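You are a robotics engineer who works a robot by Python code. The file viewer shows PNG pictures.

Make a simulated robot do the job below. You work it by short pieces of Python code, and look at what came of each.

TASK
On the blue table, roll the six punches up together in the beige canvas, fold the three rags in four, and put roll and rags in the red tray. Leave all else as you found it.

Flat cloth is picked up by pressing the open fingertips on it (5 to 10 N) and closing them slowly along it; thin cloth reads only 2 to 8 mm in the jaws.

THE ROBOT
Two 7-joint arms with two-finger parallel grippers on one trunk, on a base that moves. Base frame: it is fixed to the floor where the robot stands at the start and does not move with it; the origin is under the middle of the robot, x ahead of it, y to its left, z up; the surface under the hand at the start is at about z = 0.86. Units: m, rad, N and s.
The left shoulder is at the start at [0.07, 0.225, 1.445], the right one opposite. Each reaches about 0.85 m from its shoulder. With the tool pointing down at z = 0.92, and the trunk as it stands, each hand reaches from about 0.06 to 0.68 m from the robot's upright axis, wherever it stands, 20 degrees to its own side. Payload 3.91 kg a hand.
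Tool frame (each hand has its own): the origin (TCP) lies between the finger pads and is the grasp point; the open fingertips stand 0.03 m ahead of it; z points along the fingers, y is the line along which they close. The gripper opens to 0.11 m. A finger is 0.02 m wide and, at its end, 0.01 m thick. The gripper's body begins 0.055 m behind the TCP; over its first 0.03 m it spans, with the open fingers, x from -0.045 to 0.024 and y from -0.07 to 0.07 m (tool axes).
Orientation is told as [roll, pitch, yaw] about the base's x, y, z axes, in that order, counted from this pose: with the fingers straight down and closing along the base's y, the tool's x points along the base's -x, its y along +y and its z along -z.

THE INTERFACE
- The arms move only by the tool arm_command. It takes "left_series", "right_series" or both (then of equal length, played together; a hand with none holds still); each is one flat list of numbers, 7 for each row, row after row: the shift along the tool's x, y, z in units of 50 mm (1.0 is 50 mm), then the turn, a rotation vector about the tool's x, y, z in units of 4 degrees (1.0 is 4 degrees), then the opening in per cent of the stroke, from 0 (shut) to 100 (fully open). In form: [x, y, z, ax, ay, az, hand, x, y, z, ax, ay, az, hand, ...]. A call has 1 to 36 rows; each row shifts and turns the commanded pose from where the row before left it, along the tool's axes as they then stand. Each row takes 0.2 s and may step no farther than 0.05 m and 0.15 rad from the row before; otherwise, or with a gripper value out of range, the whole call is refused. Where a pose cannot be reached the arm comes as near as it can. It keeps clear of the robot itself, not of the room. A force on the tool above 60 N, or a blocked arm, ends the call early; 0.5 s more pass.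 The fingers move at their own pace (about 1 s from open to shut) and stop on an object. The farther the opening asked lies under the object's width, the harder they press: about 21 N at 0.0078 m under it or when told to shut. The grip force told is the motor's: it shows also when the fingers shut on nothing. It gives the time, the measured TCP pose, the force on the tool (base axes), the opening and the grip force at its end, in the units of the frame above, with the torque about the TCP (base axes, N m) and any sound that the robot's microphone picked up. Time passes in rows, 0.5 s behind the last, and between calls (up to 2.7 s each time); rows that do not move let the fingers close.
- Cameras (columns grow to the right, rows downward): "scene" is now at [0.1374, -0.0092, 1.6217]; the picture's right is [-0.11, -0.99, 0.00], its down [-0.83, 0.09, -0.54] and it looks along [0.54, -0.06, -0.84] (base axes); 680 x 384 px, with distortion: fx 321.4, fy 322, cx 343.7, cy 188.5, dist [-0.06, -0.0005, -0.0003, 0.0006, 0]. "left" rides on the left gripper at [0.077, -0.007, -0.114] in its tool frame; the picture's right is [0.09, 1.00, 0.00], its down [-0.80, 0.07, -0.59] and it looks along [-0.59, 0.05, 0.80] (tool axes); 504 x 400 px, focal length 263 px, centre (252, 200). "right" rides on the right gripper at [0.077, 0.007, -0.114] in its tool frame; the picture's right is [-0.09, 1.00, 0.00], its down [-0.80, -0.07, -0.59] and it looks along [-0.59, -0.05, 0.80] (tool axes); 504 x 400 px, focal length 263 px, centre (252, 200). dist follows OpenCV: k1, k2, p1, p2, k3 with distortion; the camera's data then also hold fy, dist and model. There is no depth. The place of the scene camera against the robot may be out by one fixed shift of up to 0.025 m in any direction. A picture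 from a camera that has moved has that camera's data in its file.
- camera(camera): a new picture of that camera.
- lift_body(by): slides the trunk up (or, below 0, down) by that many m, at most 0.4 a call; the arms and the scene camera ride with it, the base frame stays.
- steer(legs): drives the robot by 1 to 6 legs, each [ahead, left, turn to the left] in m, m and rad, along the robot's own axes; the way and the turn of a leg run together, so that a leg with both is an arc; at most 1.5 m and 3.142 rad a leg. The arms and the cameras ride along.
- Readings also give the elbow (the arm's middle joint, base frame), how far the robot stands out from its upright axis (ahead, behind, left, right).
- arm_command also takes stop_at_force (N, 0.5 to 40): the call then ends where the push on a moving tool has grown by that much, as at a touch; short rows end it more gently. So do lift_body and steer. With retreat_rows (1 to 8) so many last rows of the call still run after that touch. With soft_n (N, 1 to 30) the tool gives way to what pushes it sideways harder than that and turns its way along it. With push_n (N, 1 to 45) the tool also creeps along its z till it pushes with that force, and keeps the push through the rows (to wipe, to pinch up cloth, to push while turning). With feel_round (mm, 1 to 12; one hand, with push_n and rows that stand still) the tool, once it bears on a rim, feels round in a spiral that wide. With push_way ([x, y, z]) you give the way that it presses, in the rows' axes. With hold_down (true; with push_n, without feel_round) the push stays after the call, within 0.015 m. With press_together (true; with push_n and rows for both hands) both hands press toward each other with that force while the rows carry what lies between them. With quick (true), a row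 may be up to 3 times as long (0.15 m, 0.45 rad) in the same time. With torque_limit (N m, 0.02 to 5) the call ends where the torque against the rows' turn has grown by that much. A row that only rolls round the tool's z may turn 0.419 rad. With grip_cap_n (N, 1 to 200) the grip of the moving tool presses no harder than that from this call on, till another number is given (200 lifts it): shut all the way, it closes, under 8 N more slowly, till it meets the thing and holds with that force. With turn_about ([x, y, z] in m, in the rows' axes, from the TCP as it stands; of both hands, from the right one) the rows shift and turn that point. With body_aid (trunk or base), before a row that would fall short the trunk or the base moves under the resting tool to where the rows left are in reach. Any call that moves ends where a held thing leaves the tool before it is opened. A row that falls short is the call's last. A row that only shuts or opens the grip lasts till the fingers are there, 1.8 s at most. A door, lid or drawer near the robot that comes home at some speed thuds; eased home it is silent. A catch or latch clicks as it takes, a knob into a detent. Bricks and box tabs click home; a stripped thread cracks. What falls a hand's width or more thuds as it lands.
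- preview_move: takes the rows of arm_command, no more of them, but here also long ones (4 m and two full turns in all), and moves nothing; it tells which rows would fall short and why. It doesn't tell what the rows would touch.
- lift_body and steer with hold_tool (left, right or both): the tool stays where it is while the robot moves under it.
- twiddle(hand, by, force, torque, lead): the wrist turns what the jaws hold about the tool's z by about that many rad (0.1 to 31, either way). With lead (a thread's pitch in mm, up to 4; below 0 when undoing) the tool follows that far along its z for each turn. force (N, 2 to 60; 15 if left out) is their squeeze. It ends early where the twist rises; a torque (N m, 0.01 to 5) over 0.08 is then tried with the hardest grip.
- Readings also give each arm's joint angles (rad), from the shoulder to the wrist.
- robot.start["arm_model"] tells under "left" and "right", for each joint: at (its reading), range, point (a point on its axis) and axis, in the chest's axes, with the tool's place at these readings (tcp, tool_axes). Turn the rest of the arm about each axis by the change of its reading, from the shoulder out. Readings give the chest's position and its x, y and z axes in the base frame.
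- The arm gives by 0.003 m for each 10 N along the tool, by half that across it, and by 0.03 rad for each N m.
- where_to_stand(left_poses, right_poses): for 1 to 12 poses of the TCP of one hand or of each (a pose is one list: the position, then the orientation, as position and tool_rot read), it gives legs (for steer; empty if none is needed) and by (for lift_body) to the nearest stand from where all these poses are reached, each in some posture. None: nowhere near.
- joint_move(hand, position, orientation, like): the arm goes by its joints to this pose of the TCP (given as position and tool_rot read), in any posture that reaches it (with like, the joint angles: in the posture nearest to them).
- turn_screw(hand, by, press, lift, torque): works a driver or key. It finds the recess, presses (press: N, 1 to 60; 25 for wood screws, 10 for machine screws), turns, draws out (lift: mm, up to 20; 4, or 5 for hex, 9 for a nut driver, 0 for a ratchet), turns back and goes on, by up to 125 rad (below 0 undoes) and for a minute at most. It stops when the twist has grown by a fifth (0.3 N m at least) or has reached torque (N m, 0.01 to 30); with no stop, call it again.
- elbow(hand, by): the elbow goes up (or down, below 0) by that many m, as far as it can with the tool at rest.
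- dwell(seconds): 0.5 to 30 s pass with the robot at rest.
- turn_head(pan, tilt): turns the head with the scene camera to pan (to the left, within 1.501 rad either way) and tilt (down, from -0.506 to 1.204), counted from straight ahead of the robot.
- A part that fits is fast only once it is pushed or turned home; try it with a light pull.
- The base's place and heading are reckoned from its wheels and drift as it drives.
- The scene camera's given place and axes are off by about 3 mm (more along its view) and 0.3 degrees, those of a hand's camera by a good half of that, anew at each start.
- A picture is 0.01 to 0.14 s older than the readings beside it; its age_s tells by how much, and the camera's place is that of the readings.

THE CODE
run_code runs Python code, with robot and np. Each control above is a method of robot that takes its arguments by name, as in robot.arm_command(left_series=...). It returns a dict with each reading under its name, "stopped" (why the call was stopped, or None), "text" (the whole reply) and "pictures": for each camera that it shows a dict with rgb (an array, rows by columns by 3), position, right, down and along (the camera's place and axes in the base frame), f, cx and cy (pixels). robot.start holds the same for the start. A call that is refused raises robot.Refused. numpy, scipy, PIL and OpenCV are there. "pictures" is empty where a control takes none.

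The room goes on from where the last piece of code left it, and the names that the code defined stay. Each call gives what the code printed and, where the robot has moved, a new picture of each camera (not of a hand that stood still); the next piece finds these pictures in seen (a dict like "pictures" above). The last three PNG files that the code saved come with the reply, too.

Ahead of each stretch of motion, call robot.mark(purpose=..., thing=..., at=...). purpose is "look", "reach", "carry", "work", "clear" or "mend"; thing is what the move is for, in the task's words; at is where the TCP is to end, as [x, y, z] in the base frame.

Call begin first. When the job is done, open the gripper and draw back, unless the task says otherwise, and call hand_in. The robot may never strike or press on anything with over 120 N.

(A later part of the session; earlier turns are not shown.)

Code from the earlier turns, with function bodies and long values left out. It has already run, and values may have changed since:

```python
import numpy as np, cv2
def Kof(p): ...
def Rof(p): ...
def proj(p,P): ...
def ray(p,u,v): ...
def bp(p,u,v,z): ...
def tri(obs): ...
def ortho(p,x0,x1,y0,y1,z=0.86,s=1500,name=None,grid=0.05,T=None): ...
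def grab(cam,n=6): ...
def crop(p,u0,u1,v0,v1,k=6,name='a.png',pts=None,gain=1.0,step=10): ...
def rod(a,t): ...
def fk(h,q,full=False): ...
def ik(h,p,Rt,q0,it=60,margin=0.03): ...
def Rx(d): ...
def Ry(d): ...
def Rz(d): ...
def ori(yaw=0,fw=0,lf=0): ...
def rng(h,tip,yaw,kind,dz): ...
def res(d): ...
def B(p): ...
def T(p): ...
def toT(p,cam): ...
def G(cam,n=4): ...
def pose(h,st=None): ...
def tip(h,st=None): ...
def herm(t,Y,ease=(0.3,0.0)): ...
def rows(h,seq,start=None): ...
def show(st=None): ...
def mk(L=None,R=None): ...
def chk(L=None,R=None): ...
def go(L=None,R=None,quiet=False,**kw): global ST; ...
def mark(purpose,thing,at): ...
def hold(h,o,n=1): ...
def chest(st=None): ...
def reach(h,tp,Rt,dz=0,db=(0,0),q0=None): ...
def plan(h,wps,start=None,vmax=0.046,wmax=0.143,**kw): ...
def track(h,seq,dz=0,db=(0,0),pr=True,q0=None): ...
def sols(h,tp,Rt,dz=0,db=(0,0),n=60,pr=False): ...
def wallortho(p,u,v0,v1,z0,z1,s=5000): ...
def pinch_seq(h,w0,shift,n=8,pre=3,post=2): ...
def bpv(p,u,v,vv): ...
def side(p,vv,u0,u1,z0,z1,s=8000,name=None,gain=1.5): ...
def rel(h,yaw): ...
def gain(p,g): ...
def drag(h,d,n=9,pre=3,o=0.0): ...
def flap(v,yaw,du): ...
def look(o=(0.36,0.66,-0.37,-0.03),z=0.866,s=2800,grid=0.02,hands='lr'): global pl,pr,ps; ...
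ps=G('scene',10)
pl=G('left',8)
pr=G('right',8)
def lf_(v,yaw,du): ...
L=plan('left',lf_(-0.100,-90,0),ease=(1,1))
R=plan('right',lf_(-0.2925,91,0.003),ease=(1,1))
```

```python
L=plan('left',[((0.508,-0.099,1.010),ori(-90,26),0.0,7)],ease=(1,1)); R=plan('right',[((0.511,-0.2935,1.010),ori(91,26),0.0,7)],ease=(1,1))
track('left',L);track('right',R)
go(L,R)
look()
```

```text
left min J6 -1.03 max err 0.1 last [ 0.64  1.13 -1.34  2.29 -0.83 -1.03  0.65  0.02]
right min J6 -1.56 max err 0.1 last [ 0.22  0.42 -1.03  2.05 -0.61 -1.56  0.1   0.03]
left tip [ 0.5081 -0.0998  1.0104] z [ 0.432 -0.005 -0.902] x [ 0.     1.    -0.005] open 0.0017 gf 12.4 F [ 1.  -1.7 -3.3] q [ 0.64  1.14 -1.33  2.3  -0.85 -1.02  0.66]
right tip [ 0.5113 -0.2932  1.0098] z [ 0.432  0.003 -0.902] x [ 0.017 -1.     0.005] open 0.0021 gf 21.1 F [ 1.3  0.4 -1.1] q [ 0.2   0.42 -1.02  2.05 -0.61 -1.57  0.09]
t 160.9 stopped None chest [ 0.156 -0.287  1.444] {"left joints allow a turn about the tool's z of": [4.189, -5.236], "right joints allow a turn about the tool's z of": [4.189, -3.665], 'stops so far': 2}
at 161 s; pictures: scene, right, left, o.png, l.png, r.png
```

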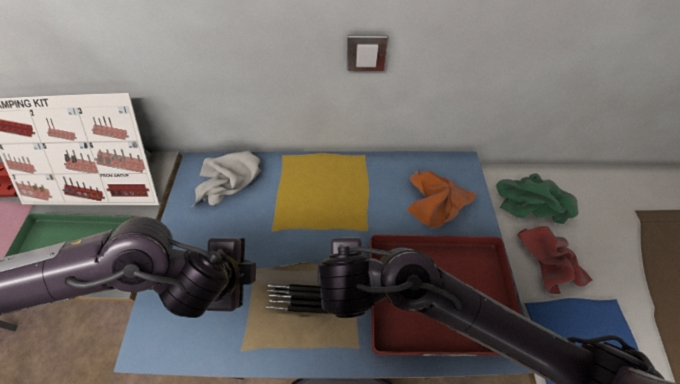

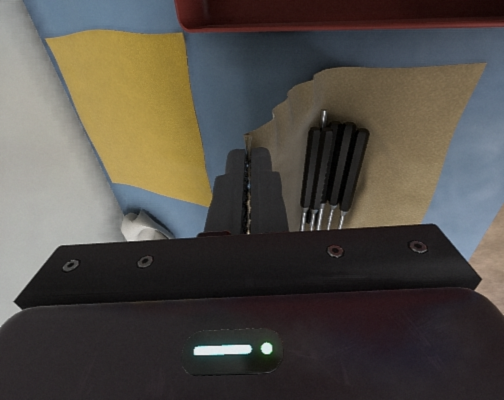

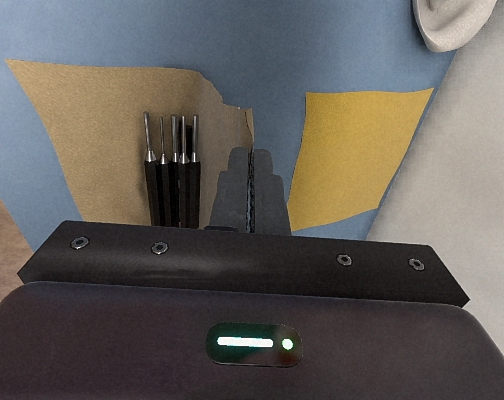

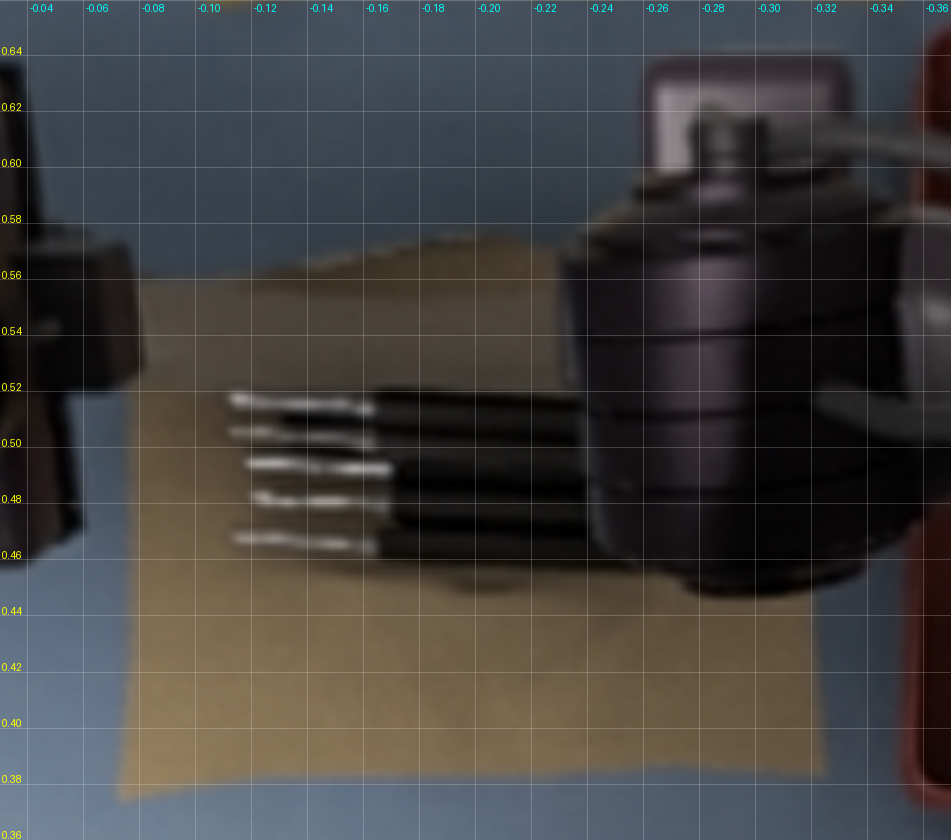

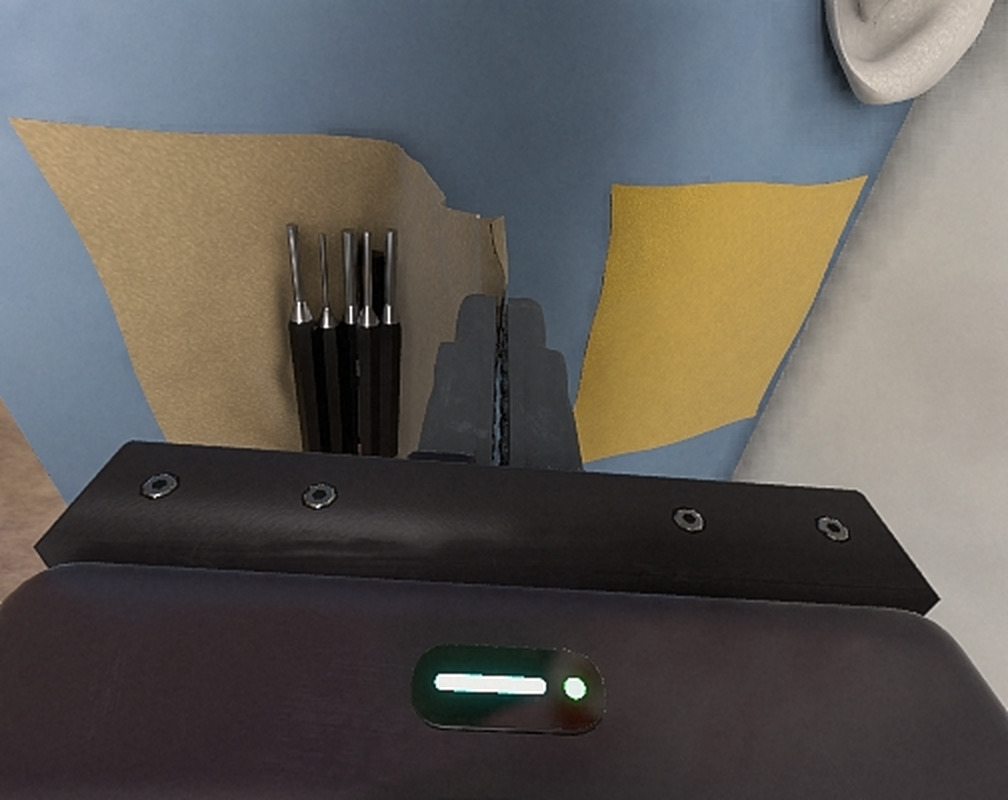

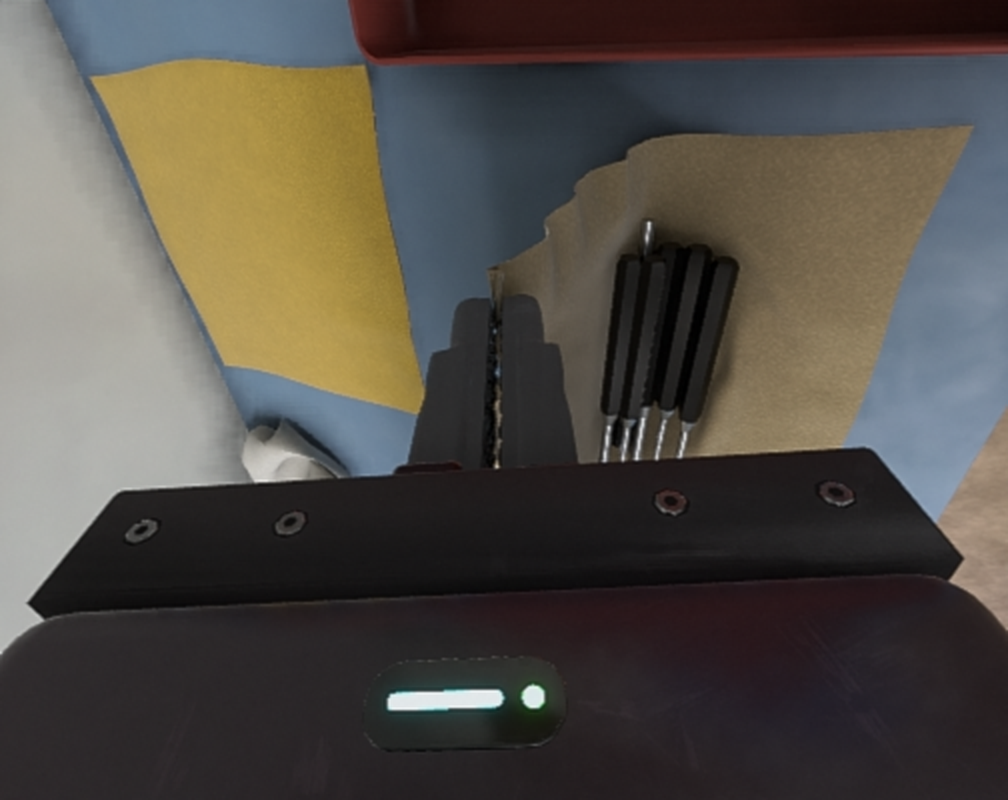

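```python
def flap(v,yaw,du):
    return [((0.474+du,v,0.975),ori(yaw,27),0.0,4),((0.438+du,v,0.925),ori(yaw,30),0.0,4),((0.419+du,v,0.875),ori(yaw,33),0.0,5)]
L=plan('left',flap(-0.099,-90,-0.003),ease=(1,1))
R=plan('right',flap(-0.294,91,0.001),ease=(1,1))
track('left',L);track('right',R)
print(chk(L,R)['text'])
```

```text
left min J6 -1.09 max err 0.3 last [ 0.52  0.92 -2.12  1.95  0.89 -0.93 -0.41  0.3 ]
right min J6 -1.55 max err 0.0 last [ 0.81  0.28 -2.17  1.77 -0.25 -1.4   0.81  0.  ]
left 13 rows; max step 0.017 m 0.015 rad
right 13 rows; max step 0.017 m 0.015 rad
every row is in reach
every row is in reach
at 161 s; pictures: scene
```

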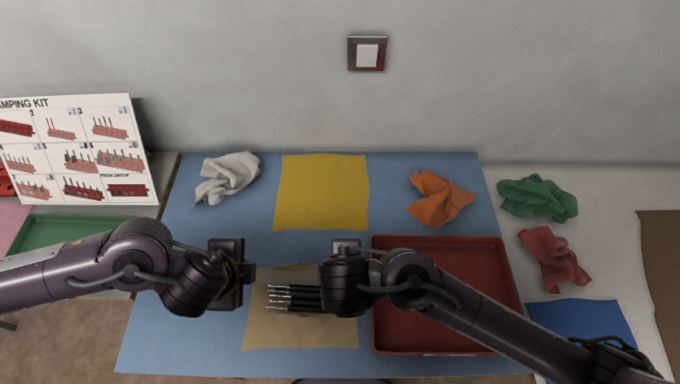

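```python
mark('work','beige canvas',(0.40,-0.099,0.90))
go(L,R)
look()
```

```text
left tip [ 0.417  -0.0978  0.8745] z [ 0.552  0.002 -0.834] x [0.    1.    0.003] open 0.0017 gf 12.0 F [-1. -1. -2.] q [ 0.53  0.91 -2.15  1.94  0.93 -0.93 -0.43]
right tip [ 0.4209 -0.294   0.8748] z [ 0.546  0.004 -0.838] x [ 0.015 -1.     0.005] open 0.0021 gf 21.3 F [ 2.4 -0.8  0.5] q [ 0.82  0.28 -2.18  1.78 -0.24 -1.4   0.81]
t 164.2 stopped None chest [ 0.156 -0.287  1.444] {"left joints allow a turn about the tool's z of": [2.793, -4.712], "right joints allow a turn about the tool's z of": [4.712, -2.967], 'stops so far': 2}
at 164 s; pictures: scene, right, left, o.png, l.png, r.png
```

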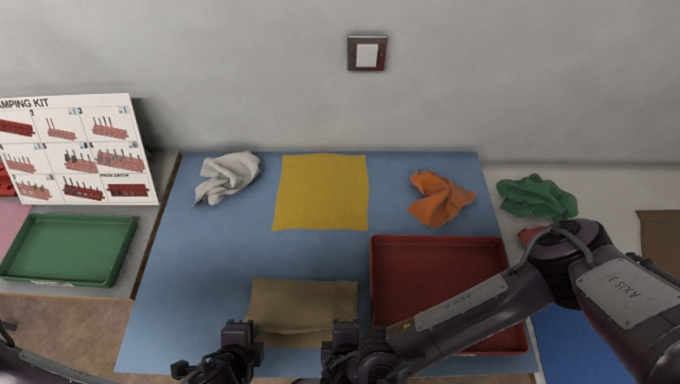

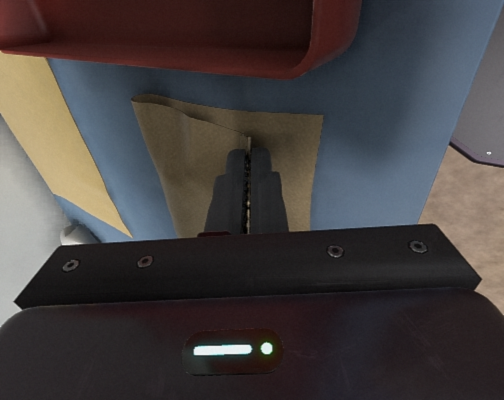

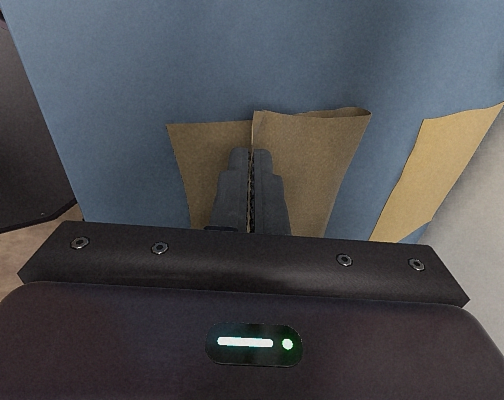

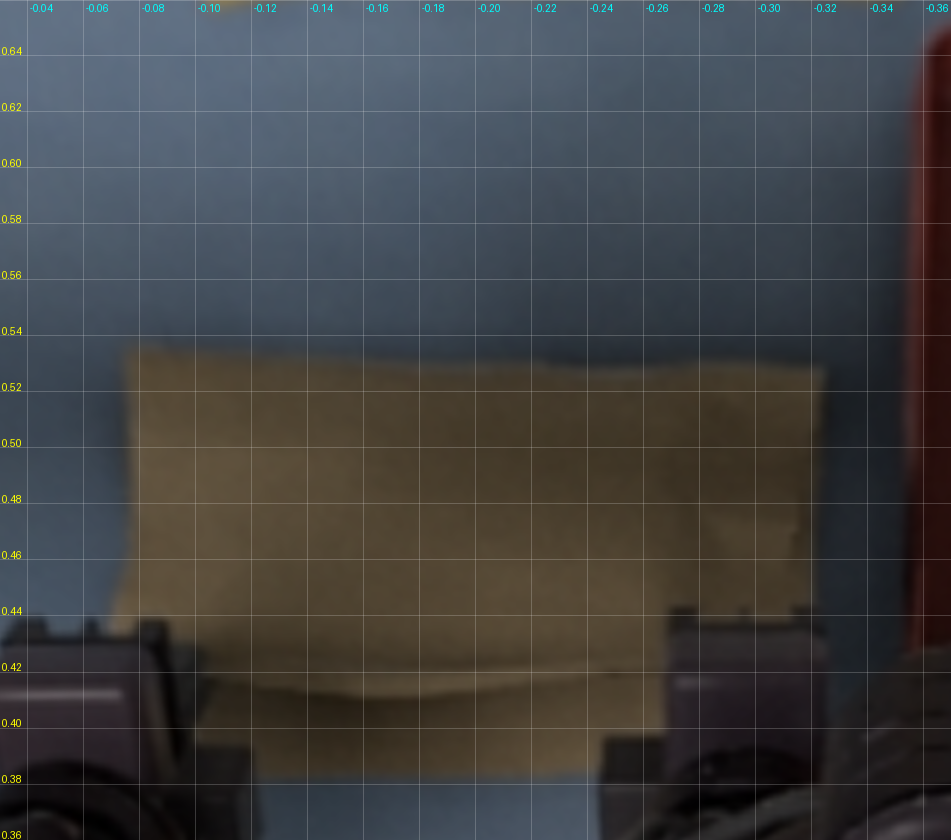

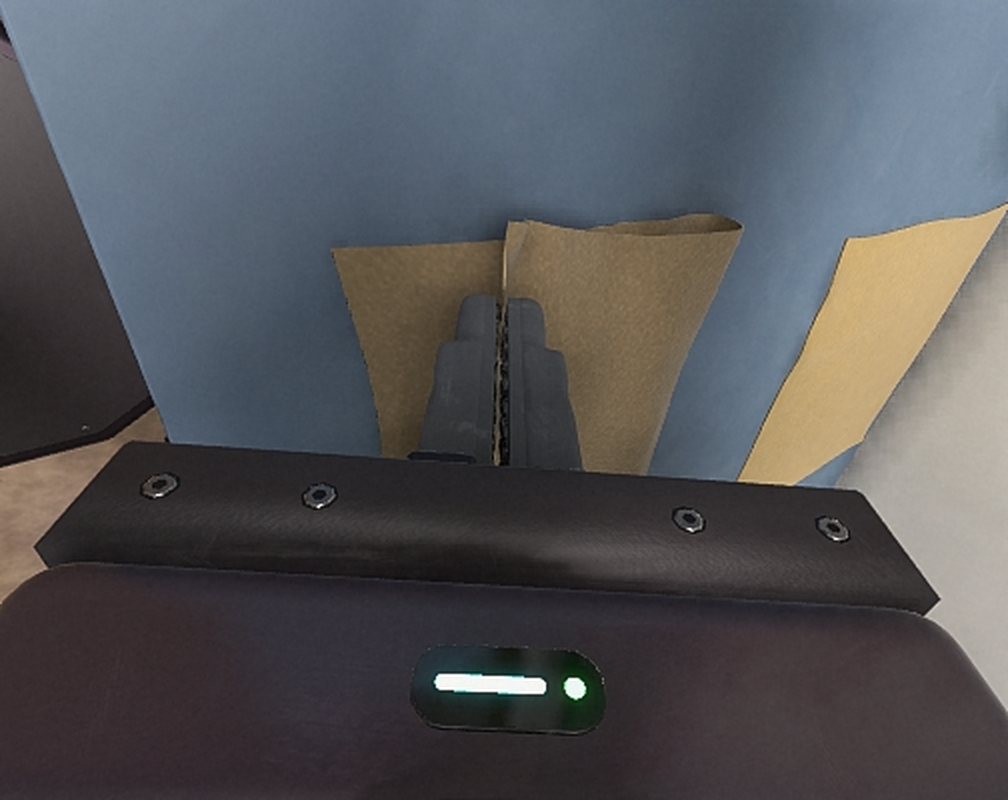

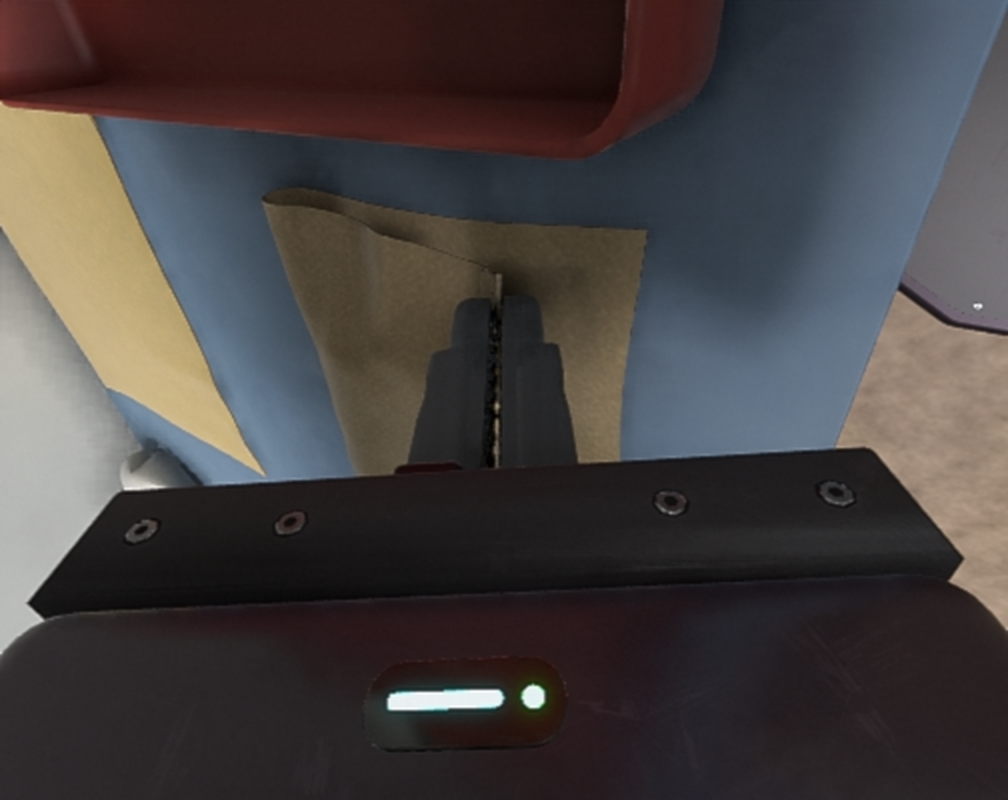

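```python
tl=tip('left');tr=tip('right')
mark('clear','beige canvas',(0.39,-0.10,0.94))
L=plan('left',[(tl+[-0.001,0,0.002],None,0.02,2),(tl+[-0.014,0,0.012],ori(-90,33),0.022,2),(tl+[-0.008,-0.003,0.05],ori(-90,28),0.03,3)],ease=(0,1))
R=plan('right',[(tr+[-0.001,0,0.002],None,0.02,2),(tr+[-0.014,0,0.012],ori(91,33),0.022,2),(tr+[-0.008,-0.015,0.06],ori(91,33),0.024,3)],ease=(0,1))
track('left',L);track('right',R)
go(L,R)
look()
ps=G('scene',10)
crop(ps,230,375,268,365,k=8,name='o.png',gain=1.9)
```

```text
left min J6 -1.04 max err 0.3 last [ 0.6   1.05 -2.1   2.18  0.73 -1.04 -0.39  0.15]
right min J6 -1.52 max err 0.2 last [ 0.81  0.43 -2.07  2.01 -0.3  -1.52  0.73  0.02]
left tip [ 0.4094 -0.1016  0.9239] z [ 0.466 -0.003 -0.885] x [ 0.002  1.    -0.002] open 0.0304 gf 0.1 F [-0.8 -0.9 -1.4] q [ 0.58  1.06 -2.09  2.18  0.74 -1.03 -0.41]
right tip [ 0.4129 -0.3093  0.9349] z [ 0.546  0.002 -0.838] x [ 0.017 -1.     0.009] open 0.0251 gf 0.0 F [ 1.9 -0.1  0.6] q [ 0.82  0.42 -2.09  2.01 -0.29 -1.53  0.74]
t 167.5 stopped None chest [ 0.156 -0.287  1.444] {"left joints allow a turn about the tool's z of": [2.967, -4.712], "right joints allow a turn about the tool's z of": [3.491, -4.538], 'stops so far': 2}
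at 168 s; pictures: scene, right, left, l.png, r.png, o.png
```

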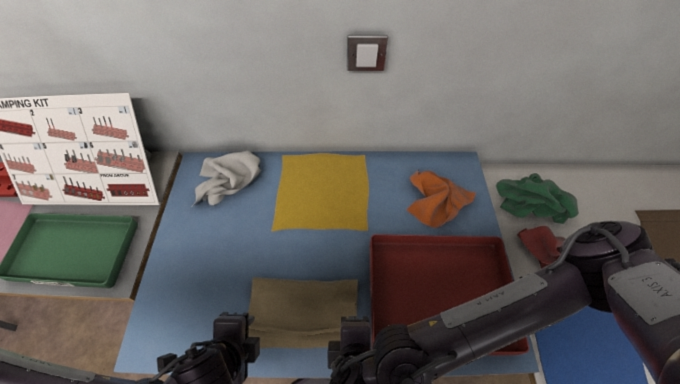

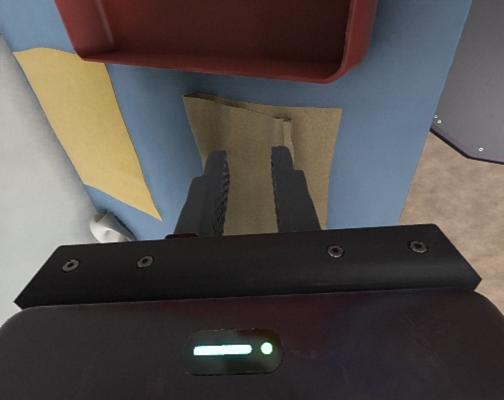

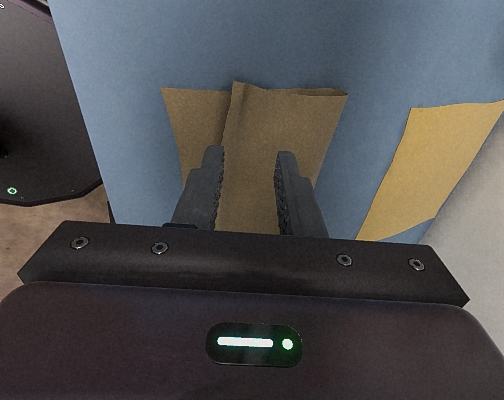

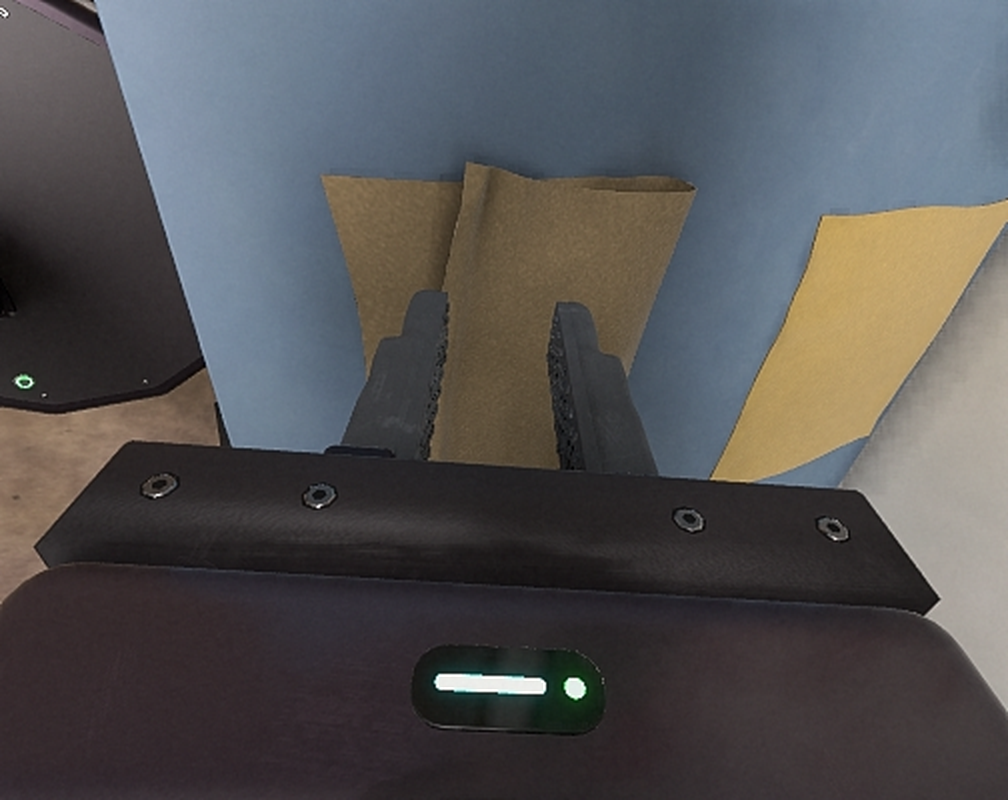

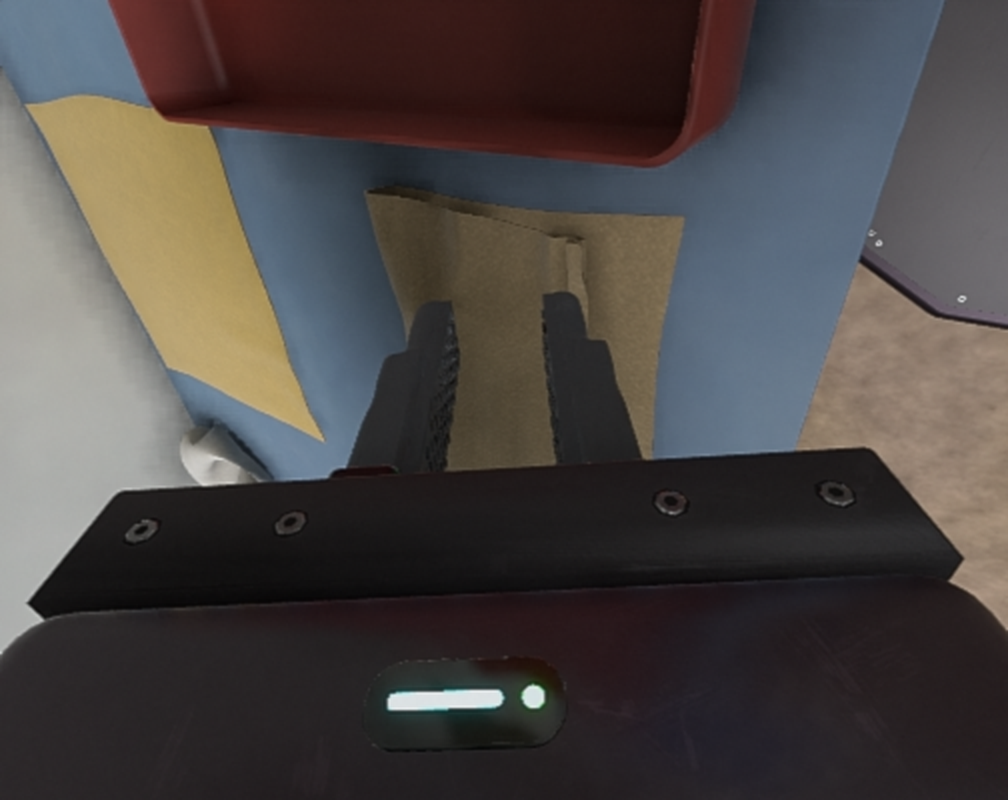

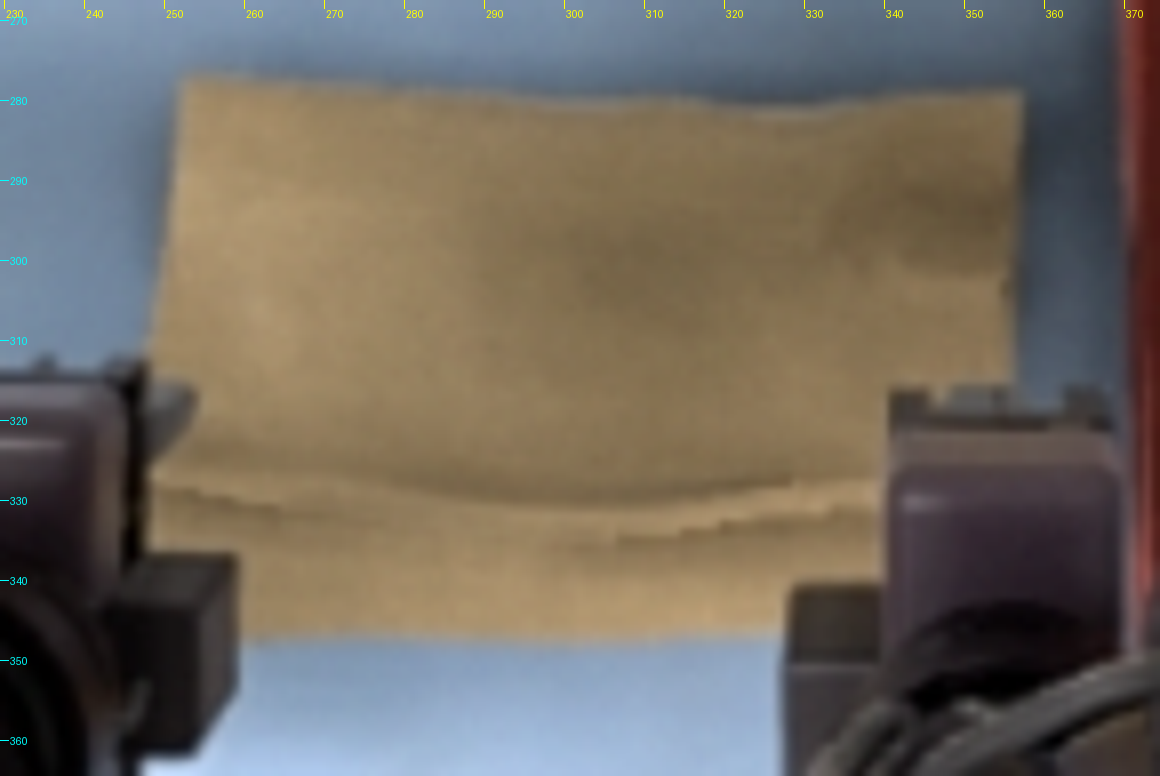

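```python
import cv2
ps=G('scene',16)
def stretch(p,lo,hi):
    q=dict(p); g=p['rgb'].astype(float).mean(2); g=cv2.GaussianBlur(g,(0,0),0.6)
    g=np.clip((g-lo)/(hi-lo),0,1)*255; q['rgb']=np.stack([g,g,g],2).astype(p['rgb'].dtype); return q
print(ps['rgb'][285:345,260:340].mean(2).min(),ps['rgb'][285:345,260:340].mean(2).max())
ortho(stretch(ps,48,78),0.36,0.56,-0.35,-0.05,z=0.872,s=3400,name='o.png',grid=0.02)
pl=G('left',12);pr=G('right',12)
print(pl['rgb'][100:230,230:280].mean(2).min(),pl['rgb'][100:230,230:280].mean(2).max(),pr['rgb'][110:230,230:270].mean(2).min(),pr['rgb'][110:230,230:270].mean(2).max())
```

```text
23.666666666666668 82.66666666666667
2.6666666666666665 107.33333333333333 56.333333333333336 87.33333333333333
at 168 s; pictures: o.png
```

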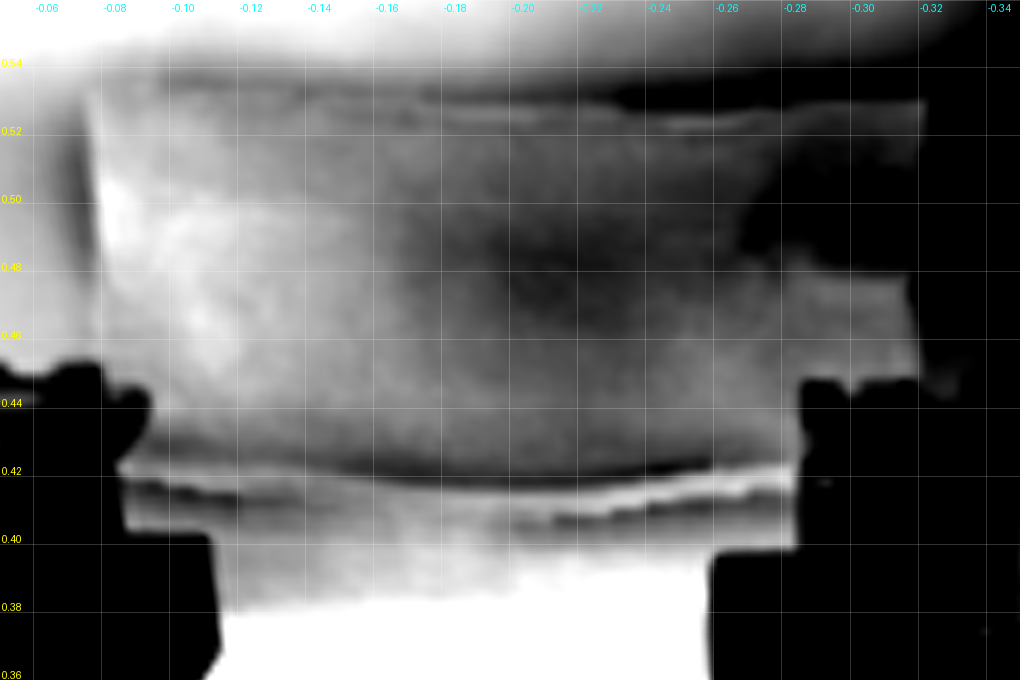

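```python
L=plan('left',[((0.455,-0.165,0.935),ori(-90,12),0.07,4),((0.487,-0.210,0.900),ori(-90,0),0.092,5)],ease=(1,1))
R=plan('right',[((0.44,-0.39,0.985),ori(91,33),0.03,4),((0.46,-0.44,1.0),ori(91,30),0.03,5)],ease=(1,1))
track('left',L);track('right',R)
mark('reach','beige canvas with punches',(0.487,-0.21,0.895))
go(L,R,quiet=True)
L=plan('left',[((0.487,-0.210,0.8650),None,0.092,7)],ease=(0,1))
go(L,None,stop_at_force=6)
look(hands='l')
```

```text
left min J6 -1.15 max err 0.2 last [ 0.5   0.46 -1.1   1.63 -1.44 -0.92  0.86  0.01]
right min J6 -1.51 max err 0.1 last [ 1.17  0.96 -2.16  2.35 -0.42 -1.23  0.71  0.01]
left tip [ 0.487  -0.2103  0.8648] z [-0.     0.007 -1.   ] x [-0.003  1.     0.007] open 0.0917 gf 0.1 F [-1.7 -0.5 -0.1] q [ 0.58  0.48 -1.3   1.56 -1.22 -0.84  0.8 ]
right tip [ 0.4596 -0.4405  1.    ] z [ 0.499 -0.001 -0.867] x [ 0.014 -1.     0.009] open 0.0311 gf 0.0 F [ 1.  -1.   0.9] q [ 1.19  0.94 -2.18  2.36 -0.45 -1.25  0.76]
t 172.7 stopped None chest [ 0.157 -0.289  1.445] {"left joints allow a turn about the tool's z of": [4.538, -5.236], 'stops so far': 2}
at 173 s; pictures: scene, right, left, o.png, l.png
```

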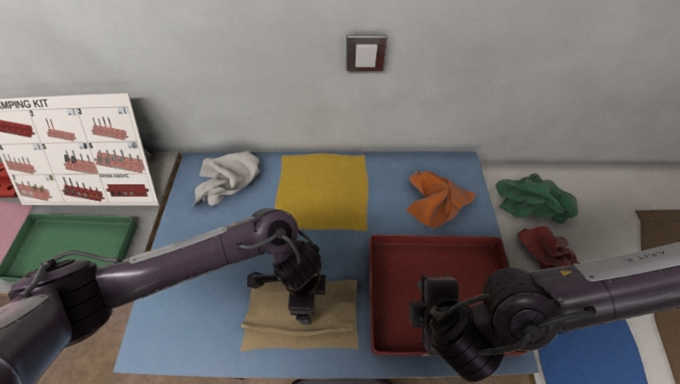

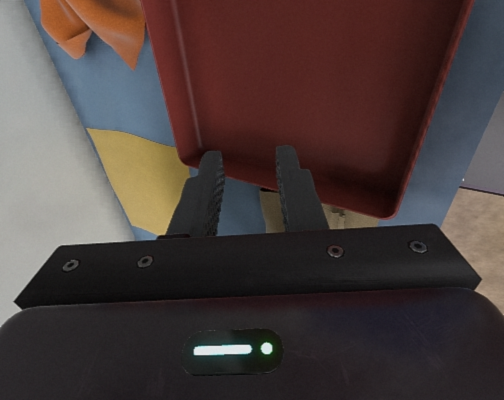

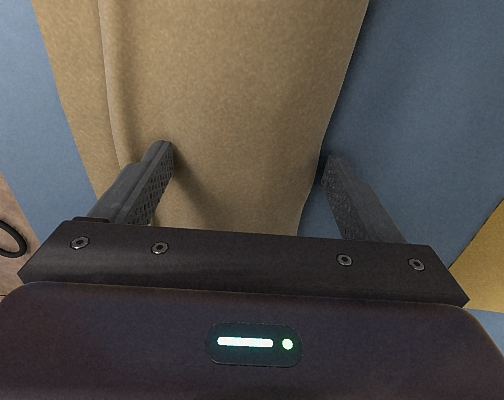

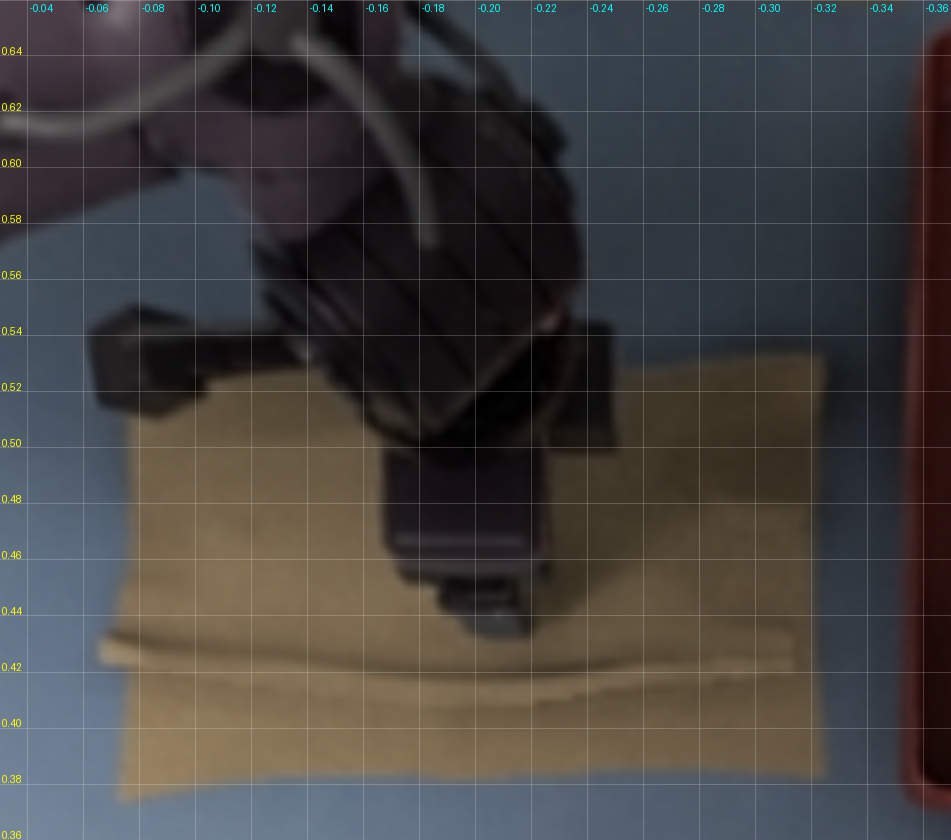

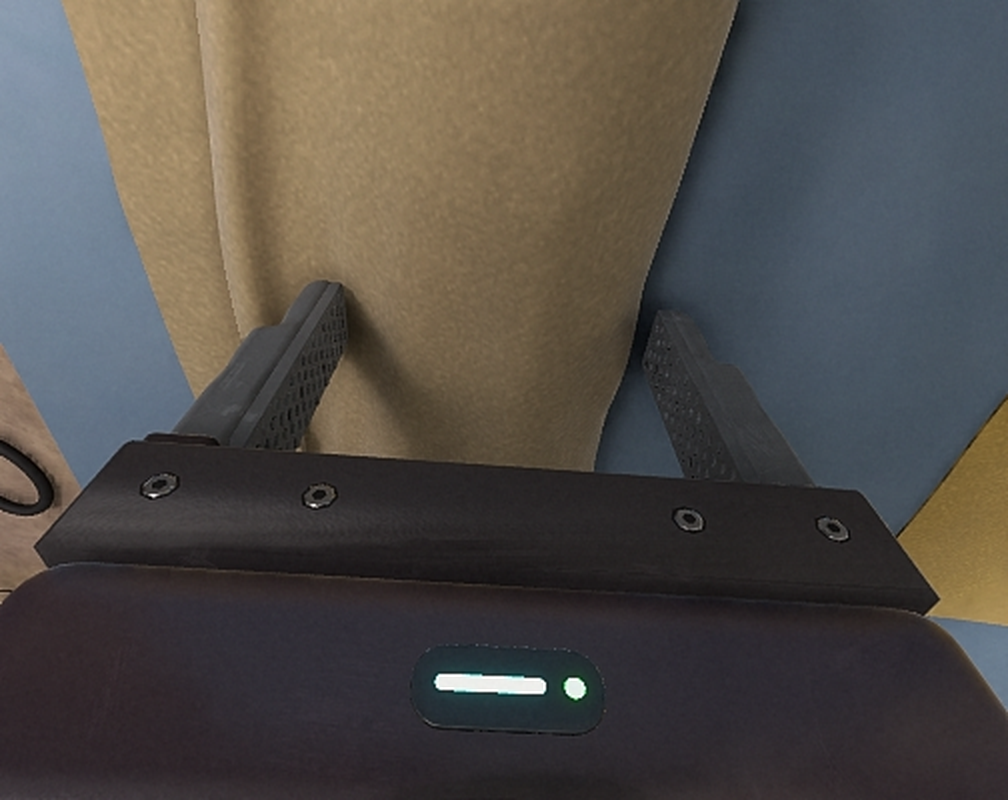

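```python
def clampseq(h,faces,z,v,R=None):
    # faces: list of (front,rear,nrows)
    return plan(h,[(((f+r)/2,v,z),R,r-f,n) for f,r,n in faces],ease=(0,0))
L=clampseq('left',[(0.452,0.524,3),(0.482,0.522,8),(0.482,0.522,1)],0.8650,-0.210)
mark('work','beige canvas with punches',(0.502,-0.21,0.895))
go(L,None)
look(hands='l')
```

```text
left tip [ 0.5014 -0.2099  0.8656] z [-0.009  0.004 -1.   ] x [0.    1.    0.004] open 0.0497 gf 17.3 F [-1.6 -0.6  1.8] q [ 0.61  0.47 -1.28  1.51 -1.23 -0.8   0.77]
right tip [ 0.4595 -0.4405  1.    ] z [ 0.499  0.001 -0.867] x [ 0.014 -1.     0.007] open 0.0311 gf 0.2 F [ 1.  -0.9  1. ] q [ 1.19  0.94 -2.18  2.36 -0.45 -1.25  0.76]
t 176.3 stopped None chest [ 0.156 -0.289  1.445] {"left joints allow a turn about the tool's z of": [4.538, -5.061], 'stops so far': 2}
at 177 s; pictures: scene, left, o.png, l.png
```

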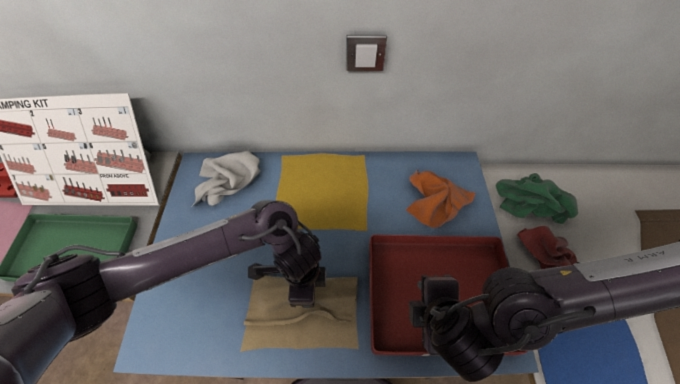

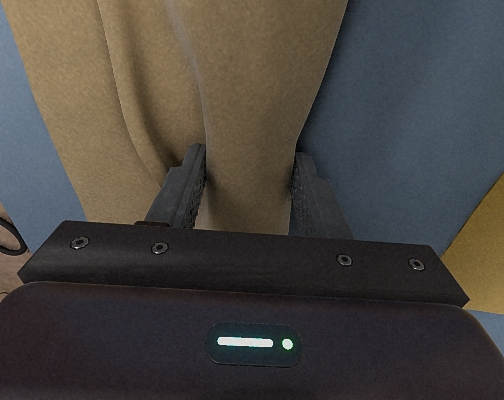

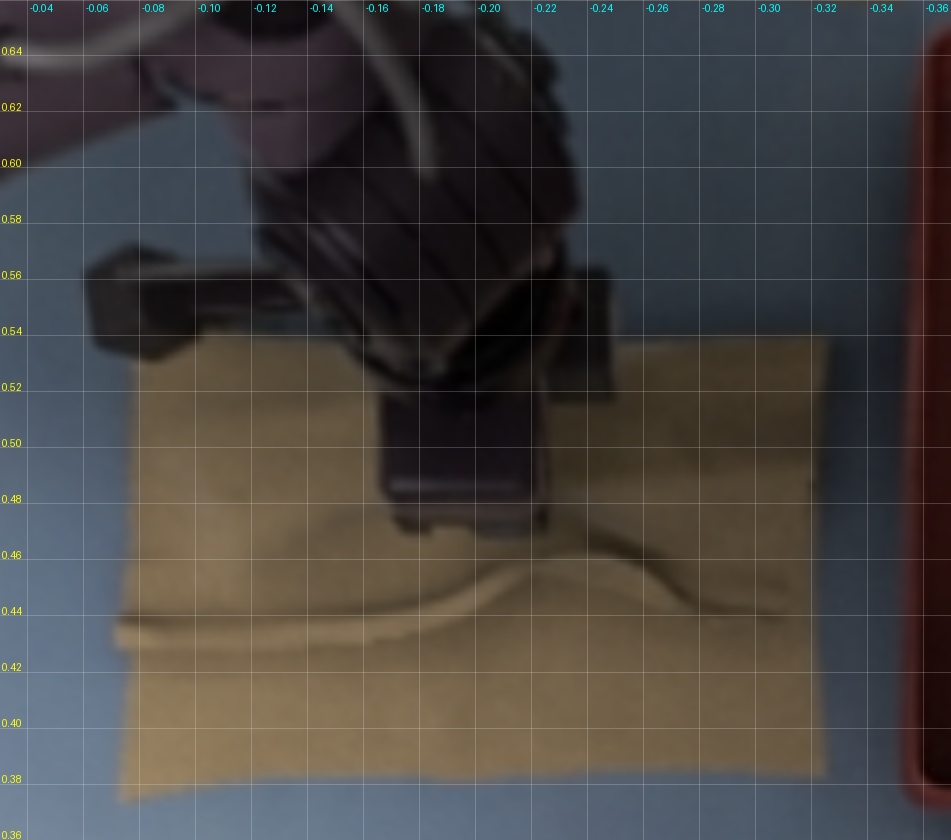

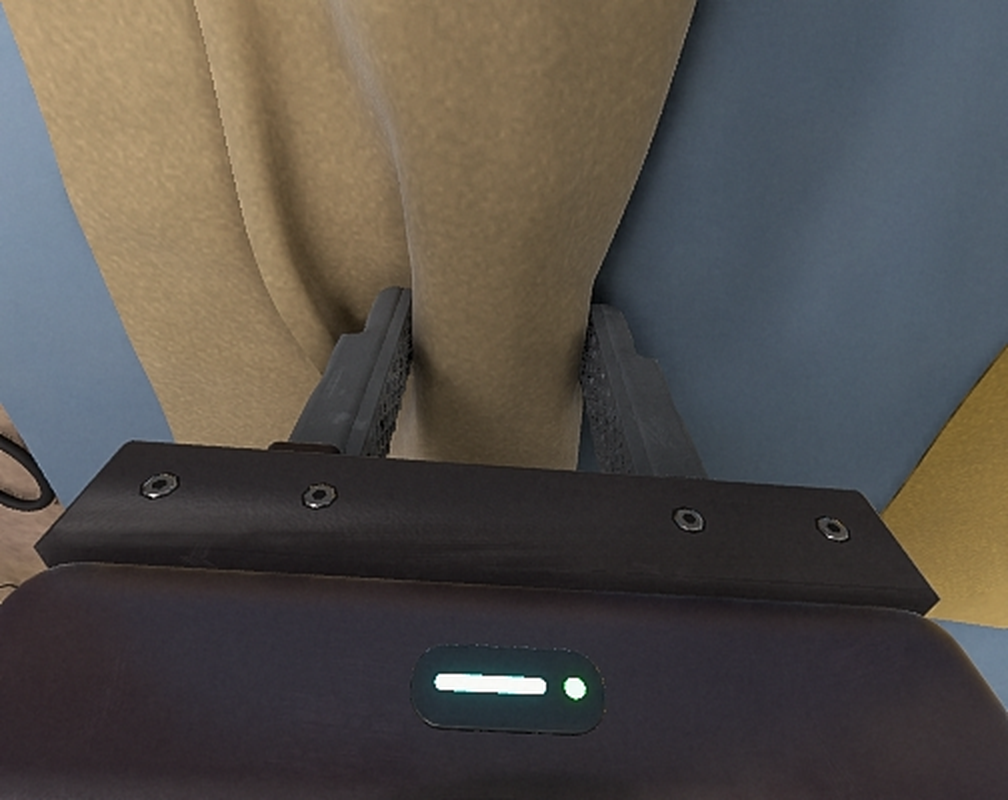

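```python
L=clampseq('left',[(0.4770,0.533,2),(0.519,0.575,11),(0.519,0.575,1)],0.8648,-0.210)
track('left',L)
mark('work','beige canvas with punches',(0.547,-0.21,0.895))
go(L,None)
look(hands='l')
```

```text
left min J6 -0.80 max err 0.1 last [ 0.68  0.4  -1.26  1.34 -1.22 -0.74  0.67  0.01]
left tip [ 0.5474 -0.2098  0.8647] z [-0.     0.005 -1.   ] x [-0.002  1.     0.005] open 0.0562 gf 1.0 F [-2.6 -1.  -1.8] q [ 0.67  0.41 -1.26  1.37 -1.22 -0.76  0.68]
right tip [ 0.4595 -0.4405  1.    ] z [ 0.499  0.001 -0.867] x [ 0.014 -1.     0.007] open 0.0311 gf 0.1 F [ 1.1 -0.8  0.9] q [ 1.19  0.94 -2.18  2.36 -0.45 -1.25  0.76]
t 179.4 stopped None chest [ 0.157 -0.289  1.445] {"left joints allow a turn about the tool's z of": [4.363, -5.061], 'stops so far': 2}
at 179 s; pictures: scene, left, o.png, l.png
```

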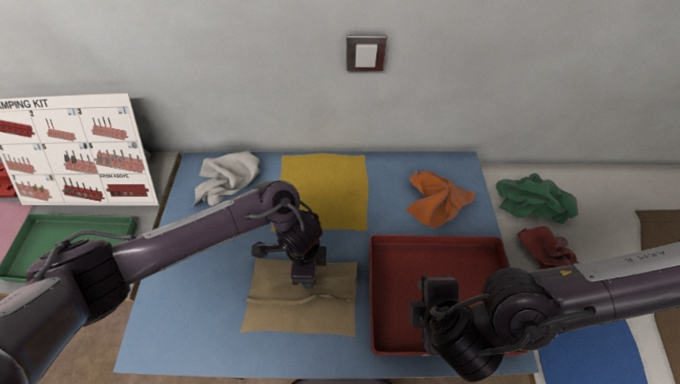

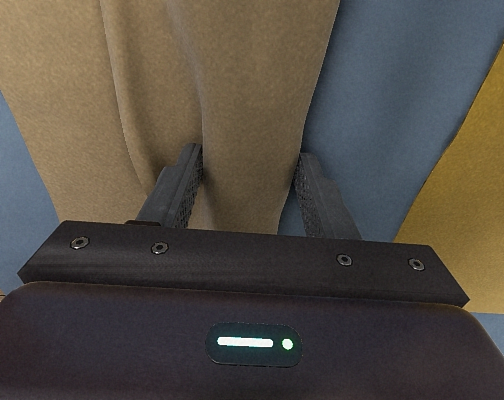

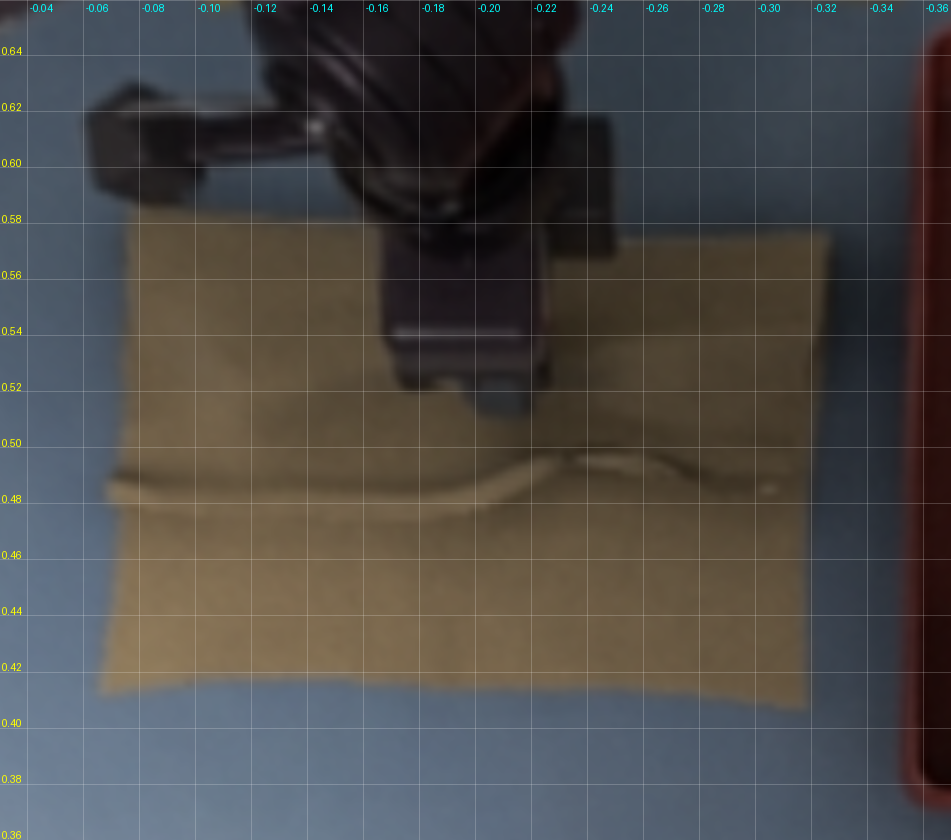

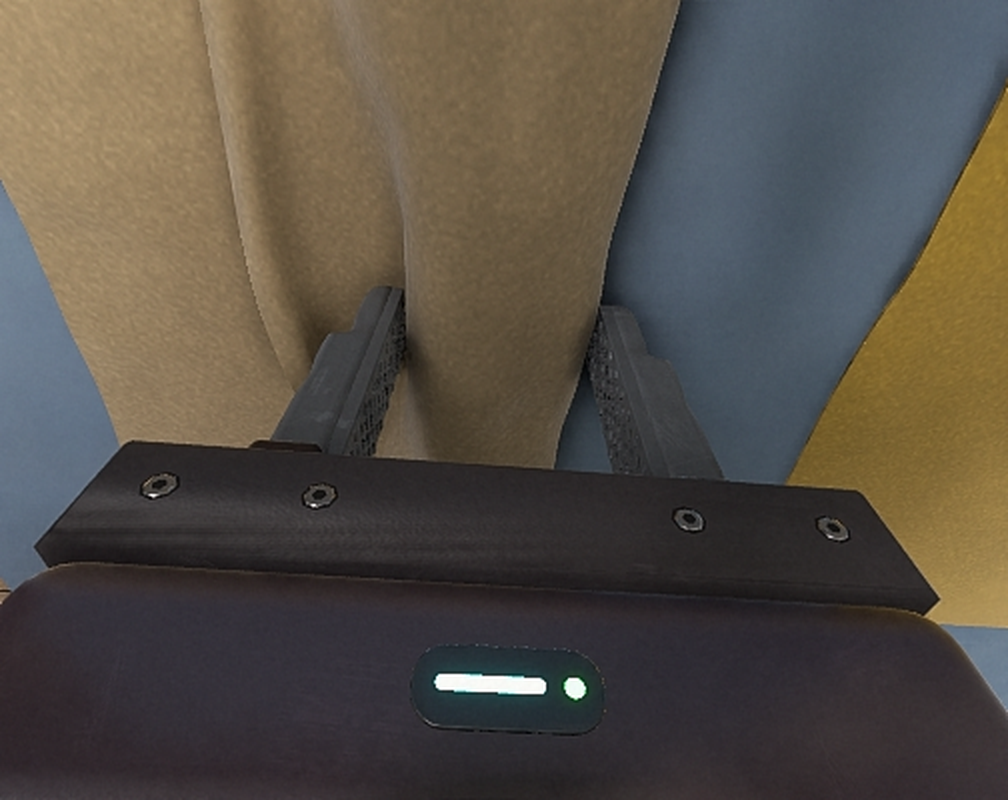

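```python
R=plan('right',[((0.44,-0.30,0.94),ori(91,38),0.008,4),((0.458,-0.215,0.895),ori(91,40),0.0,4),((0.460,-0.212,0.8695),ori(91,40),0.0,3)],ease=(1,1))
track('right',R)
print(chk(None,R)['text'])
```

```text
right min J6 -1.55 max err 0.3 last [ 0.76  0.02 -2.11  1.47 -0.28 -1.42  0.8   0.26]
right 11 rows; max step 0.042 m 0.042 rad
every row is in reach
every row is in reach
at 179 s; pictures: scene
```

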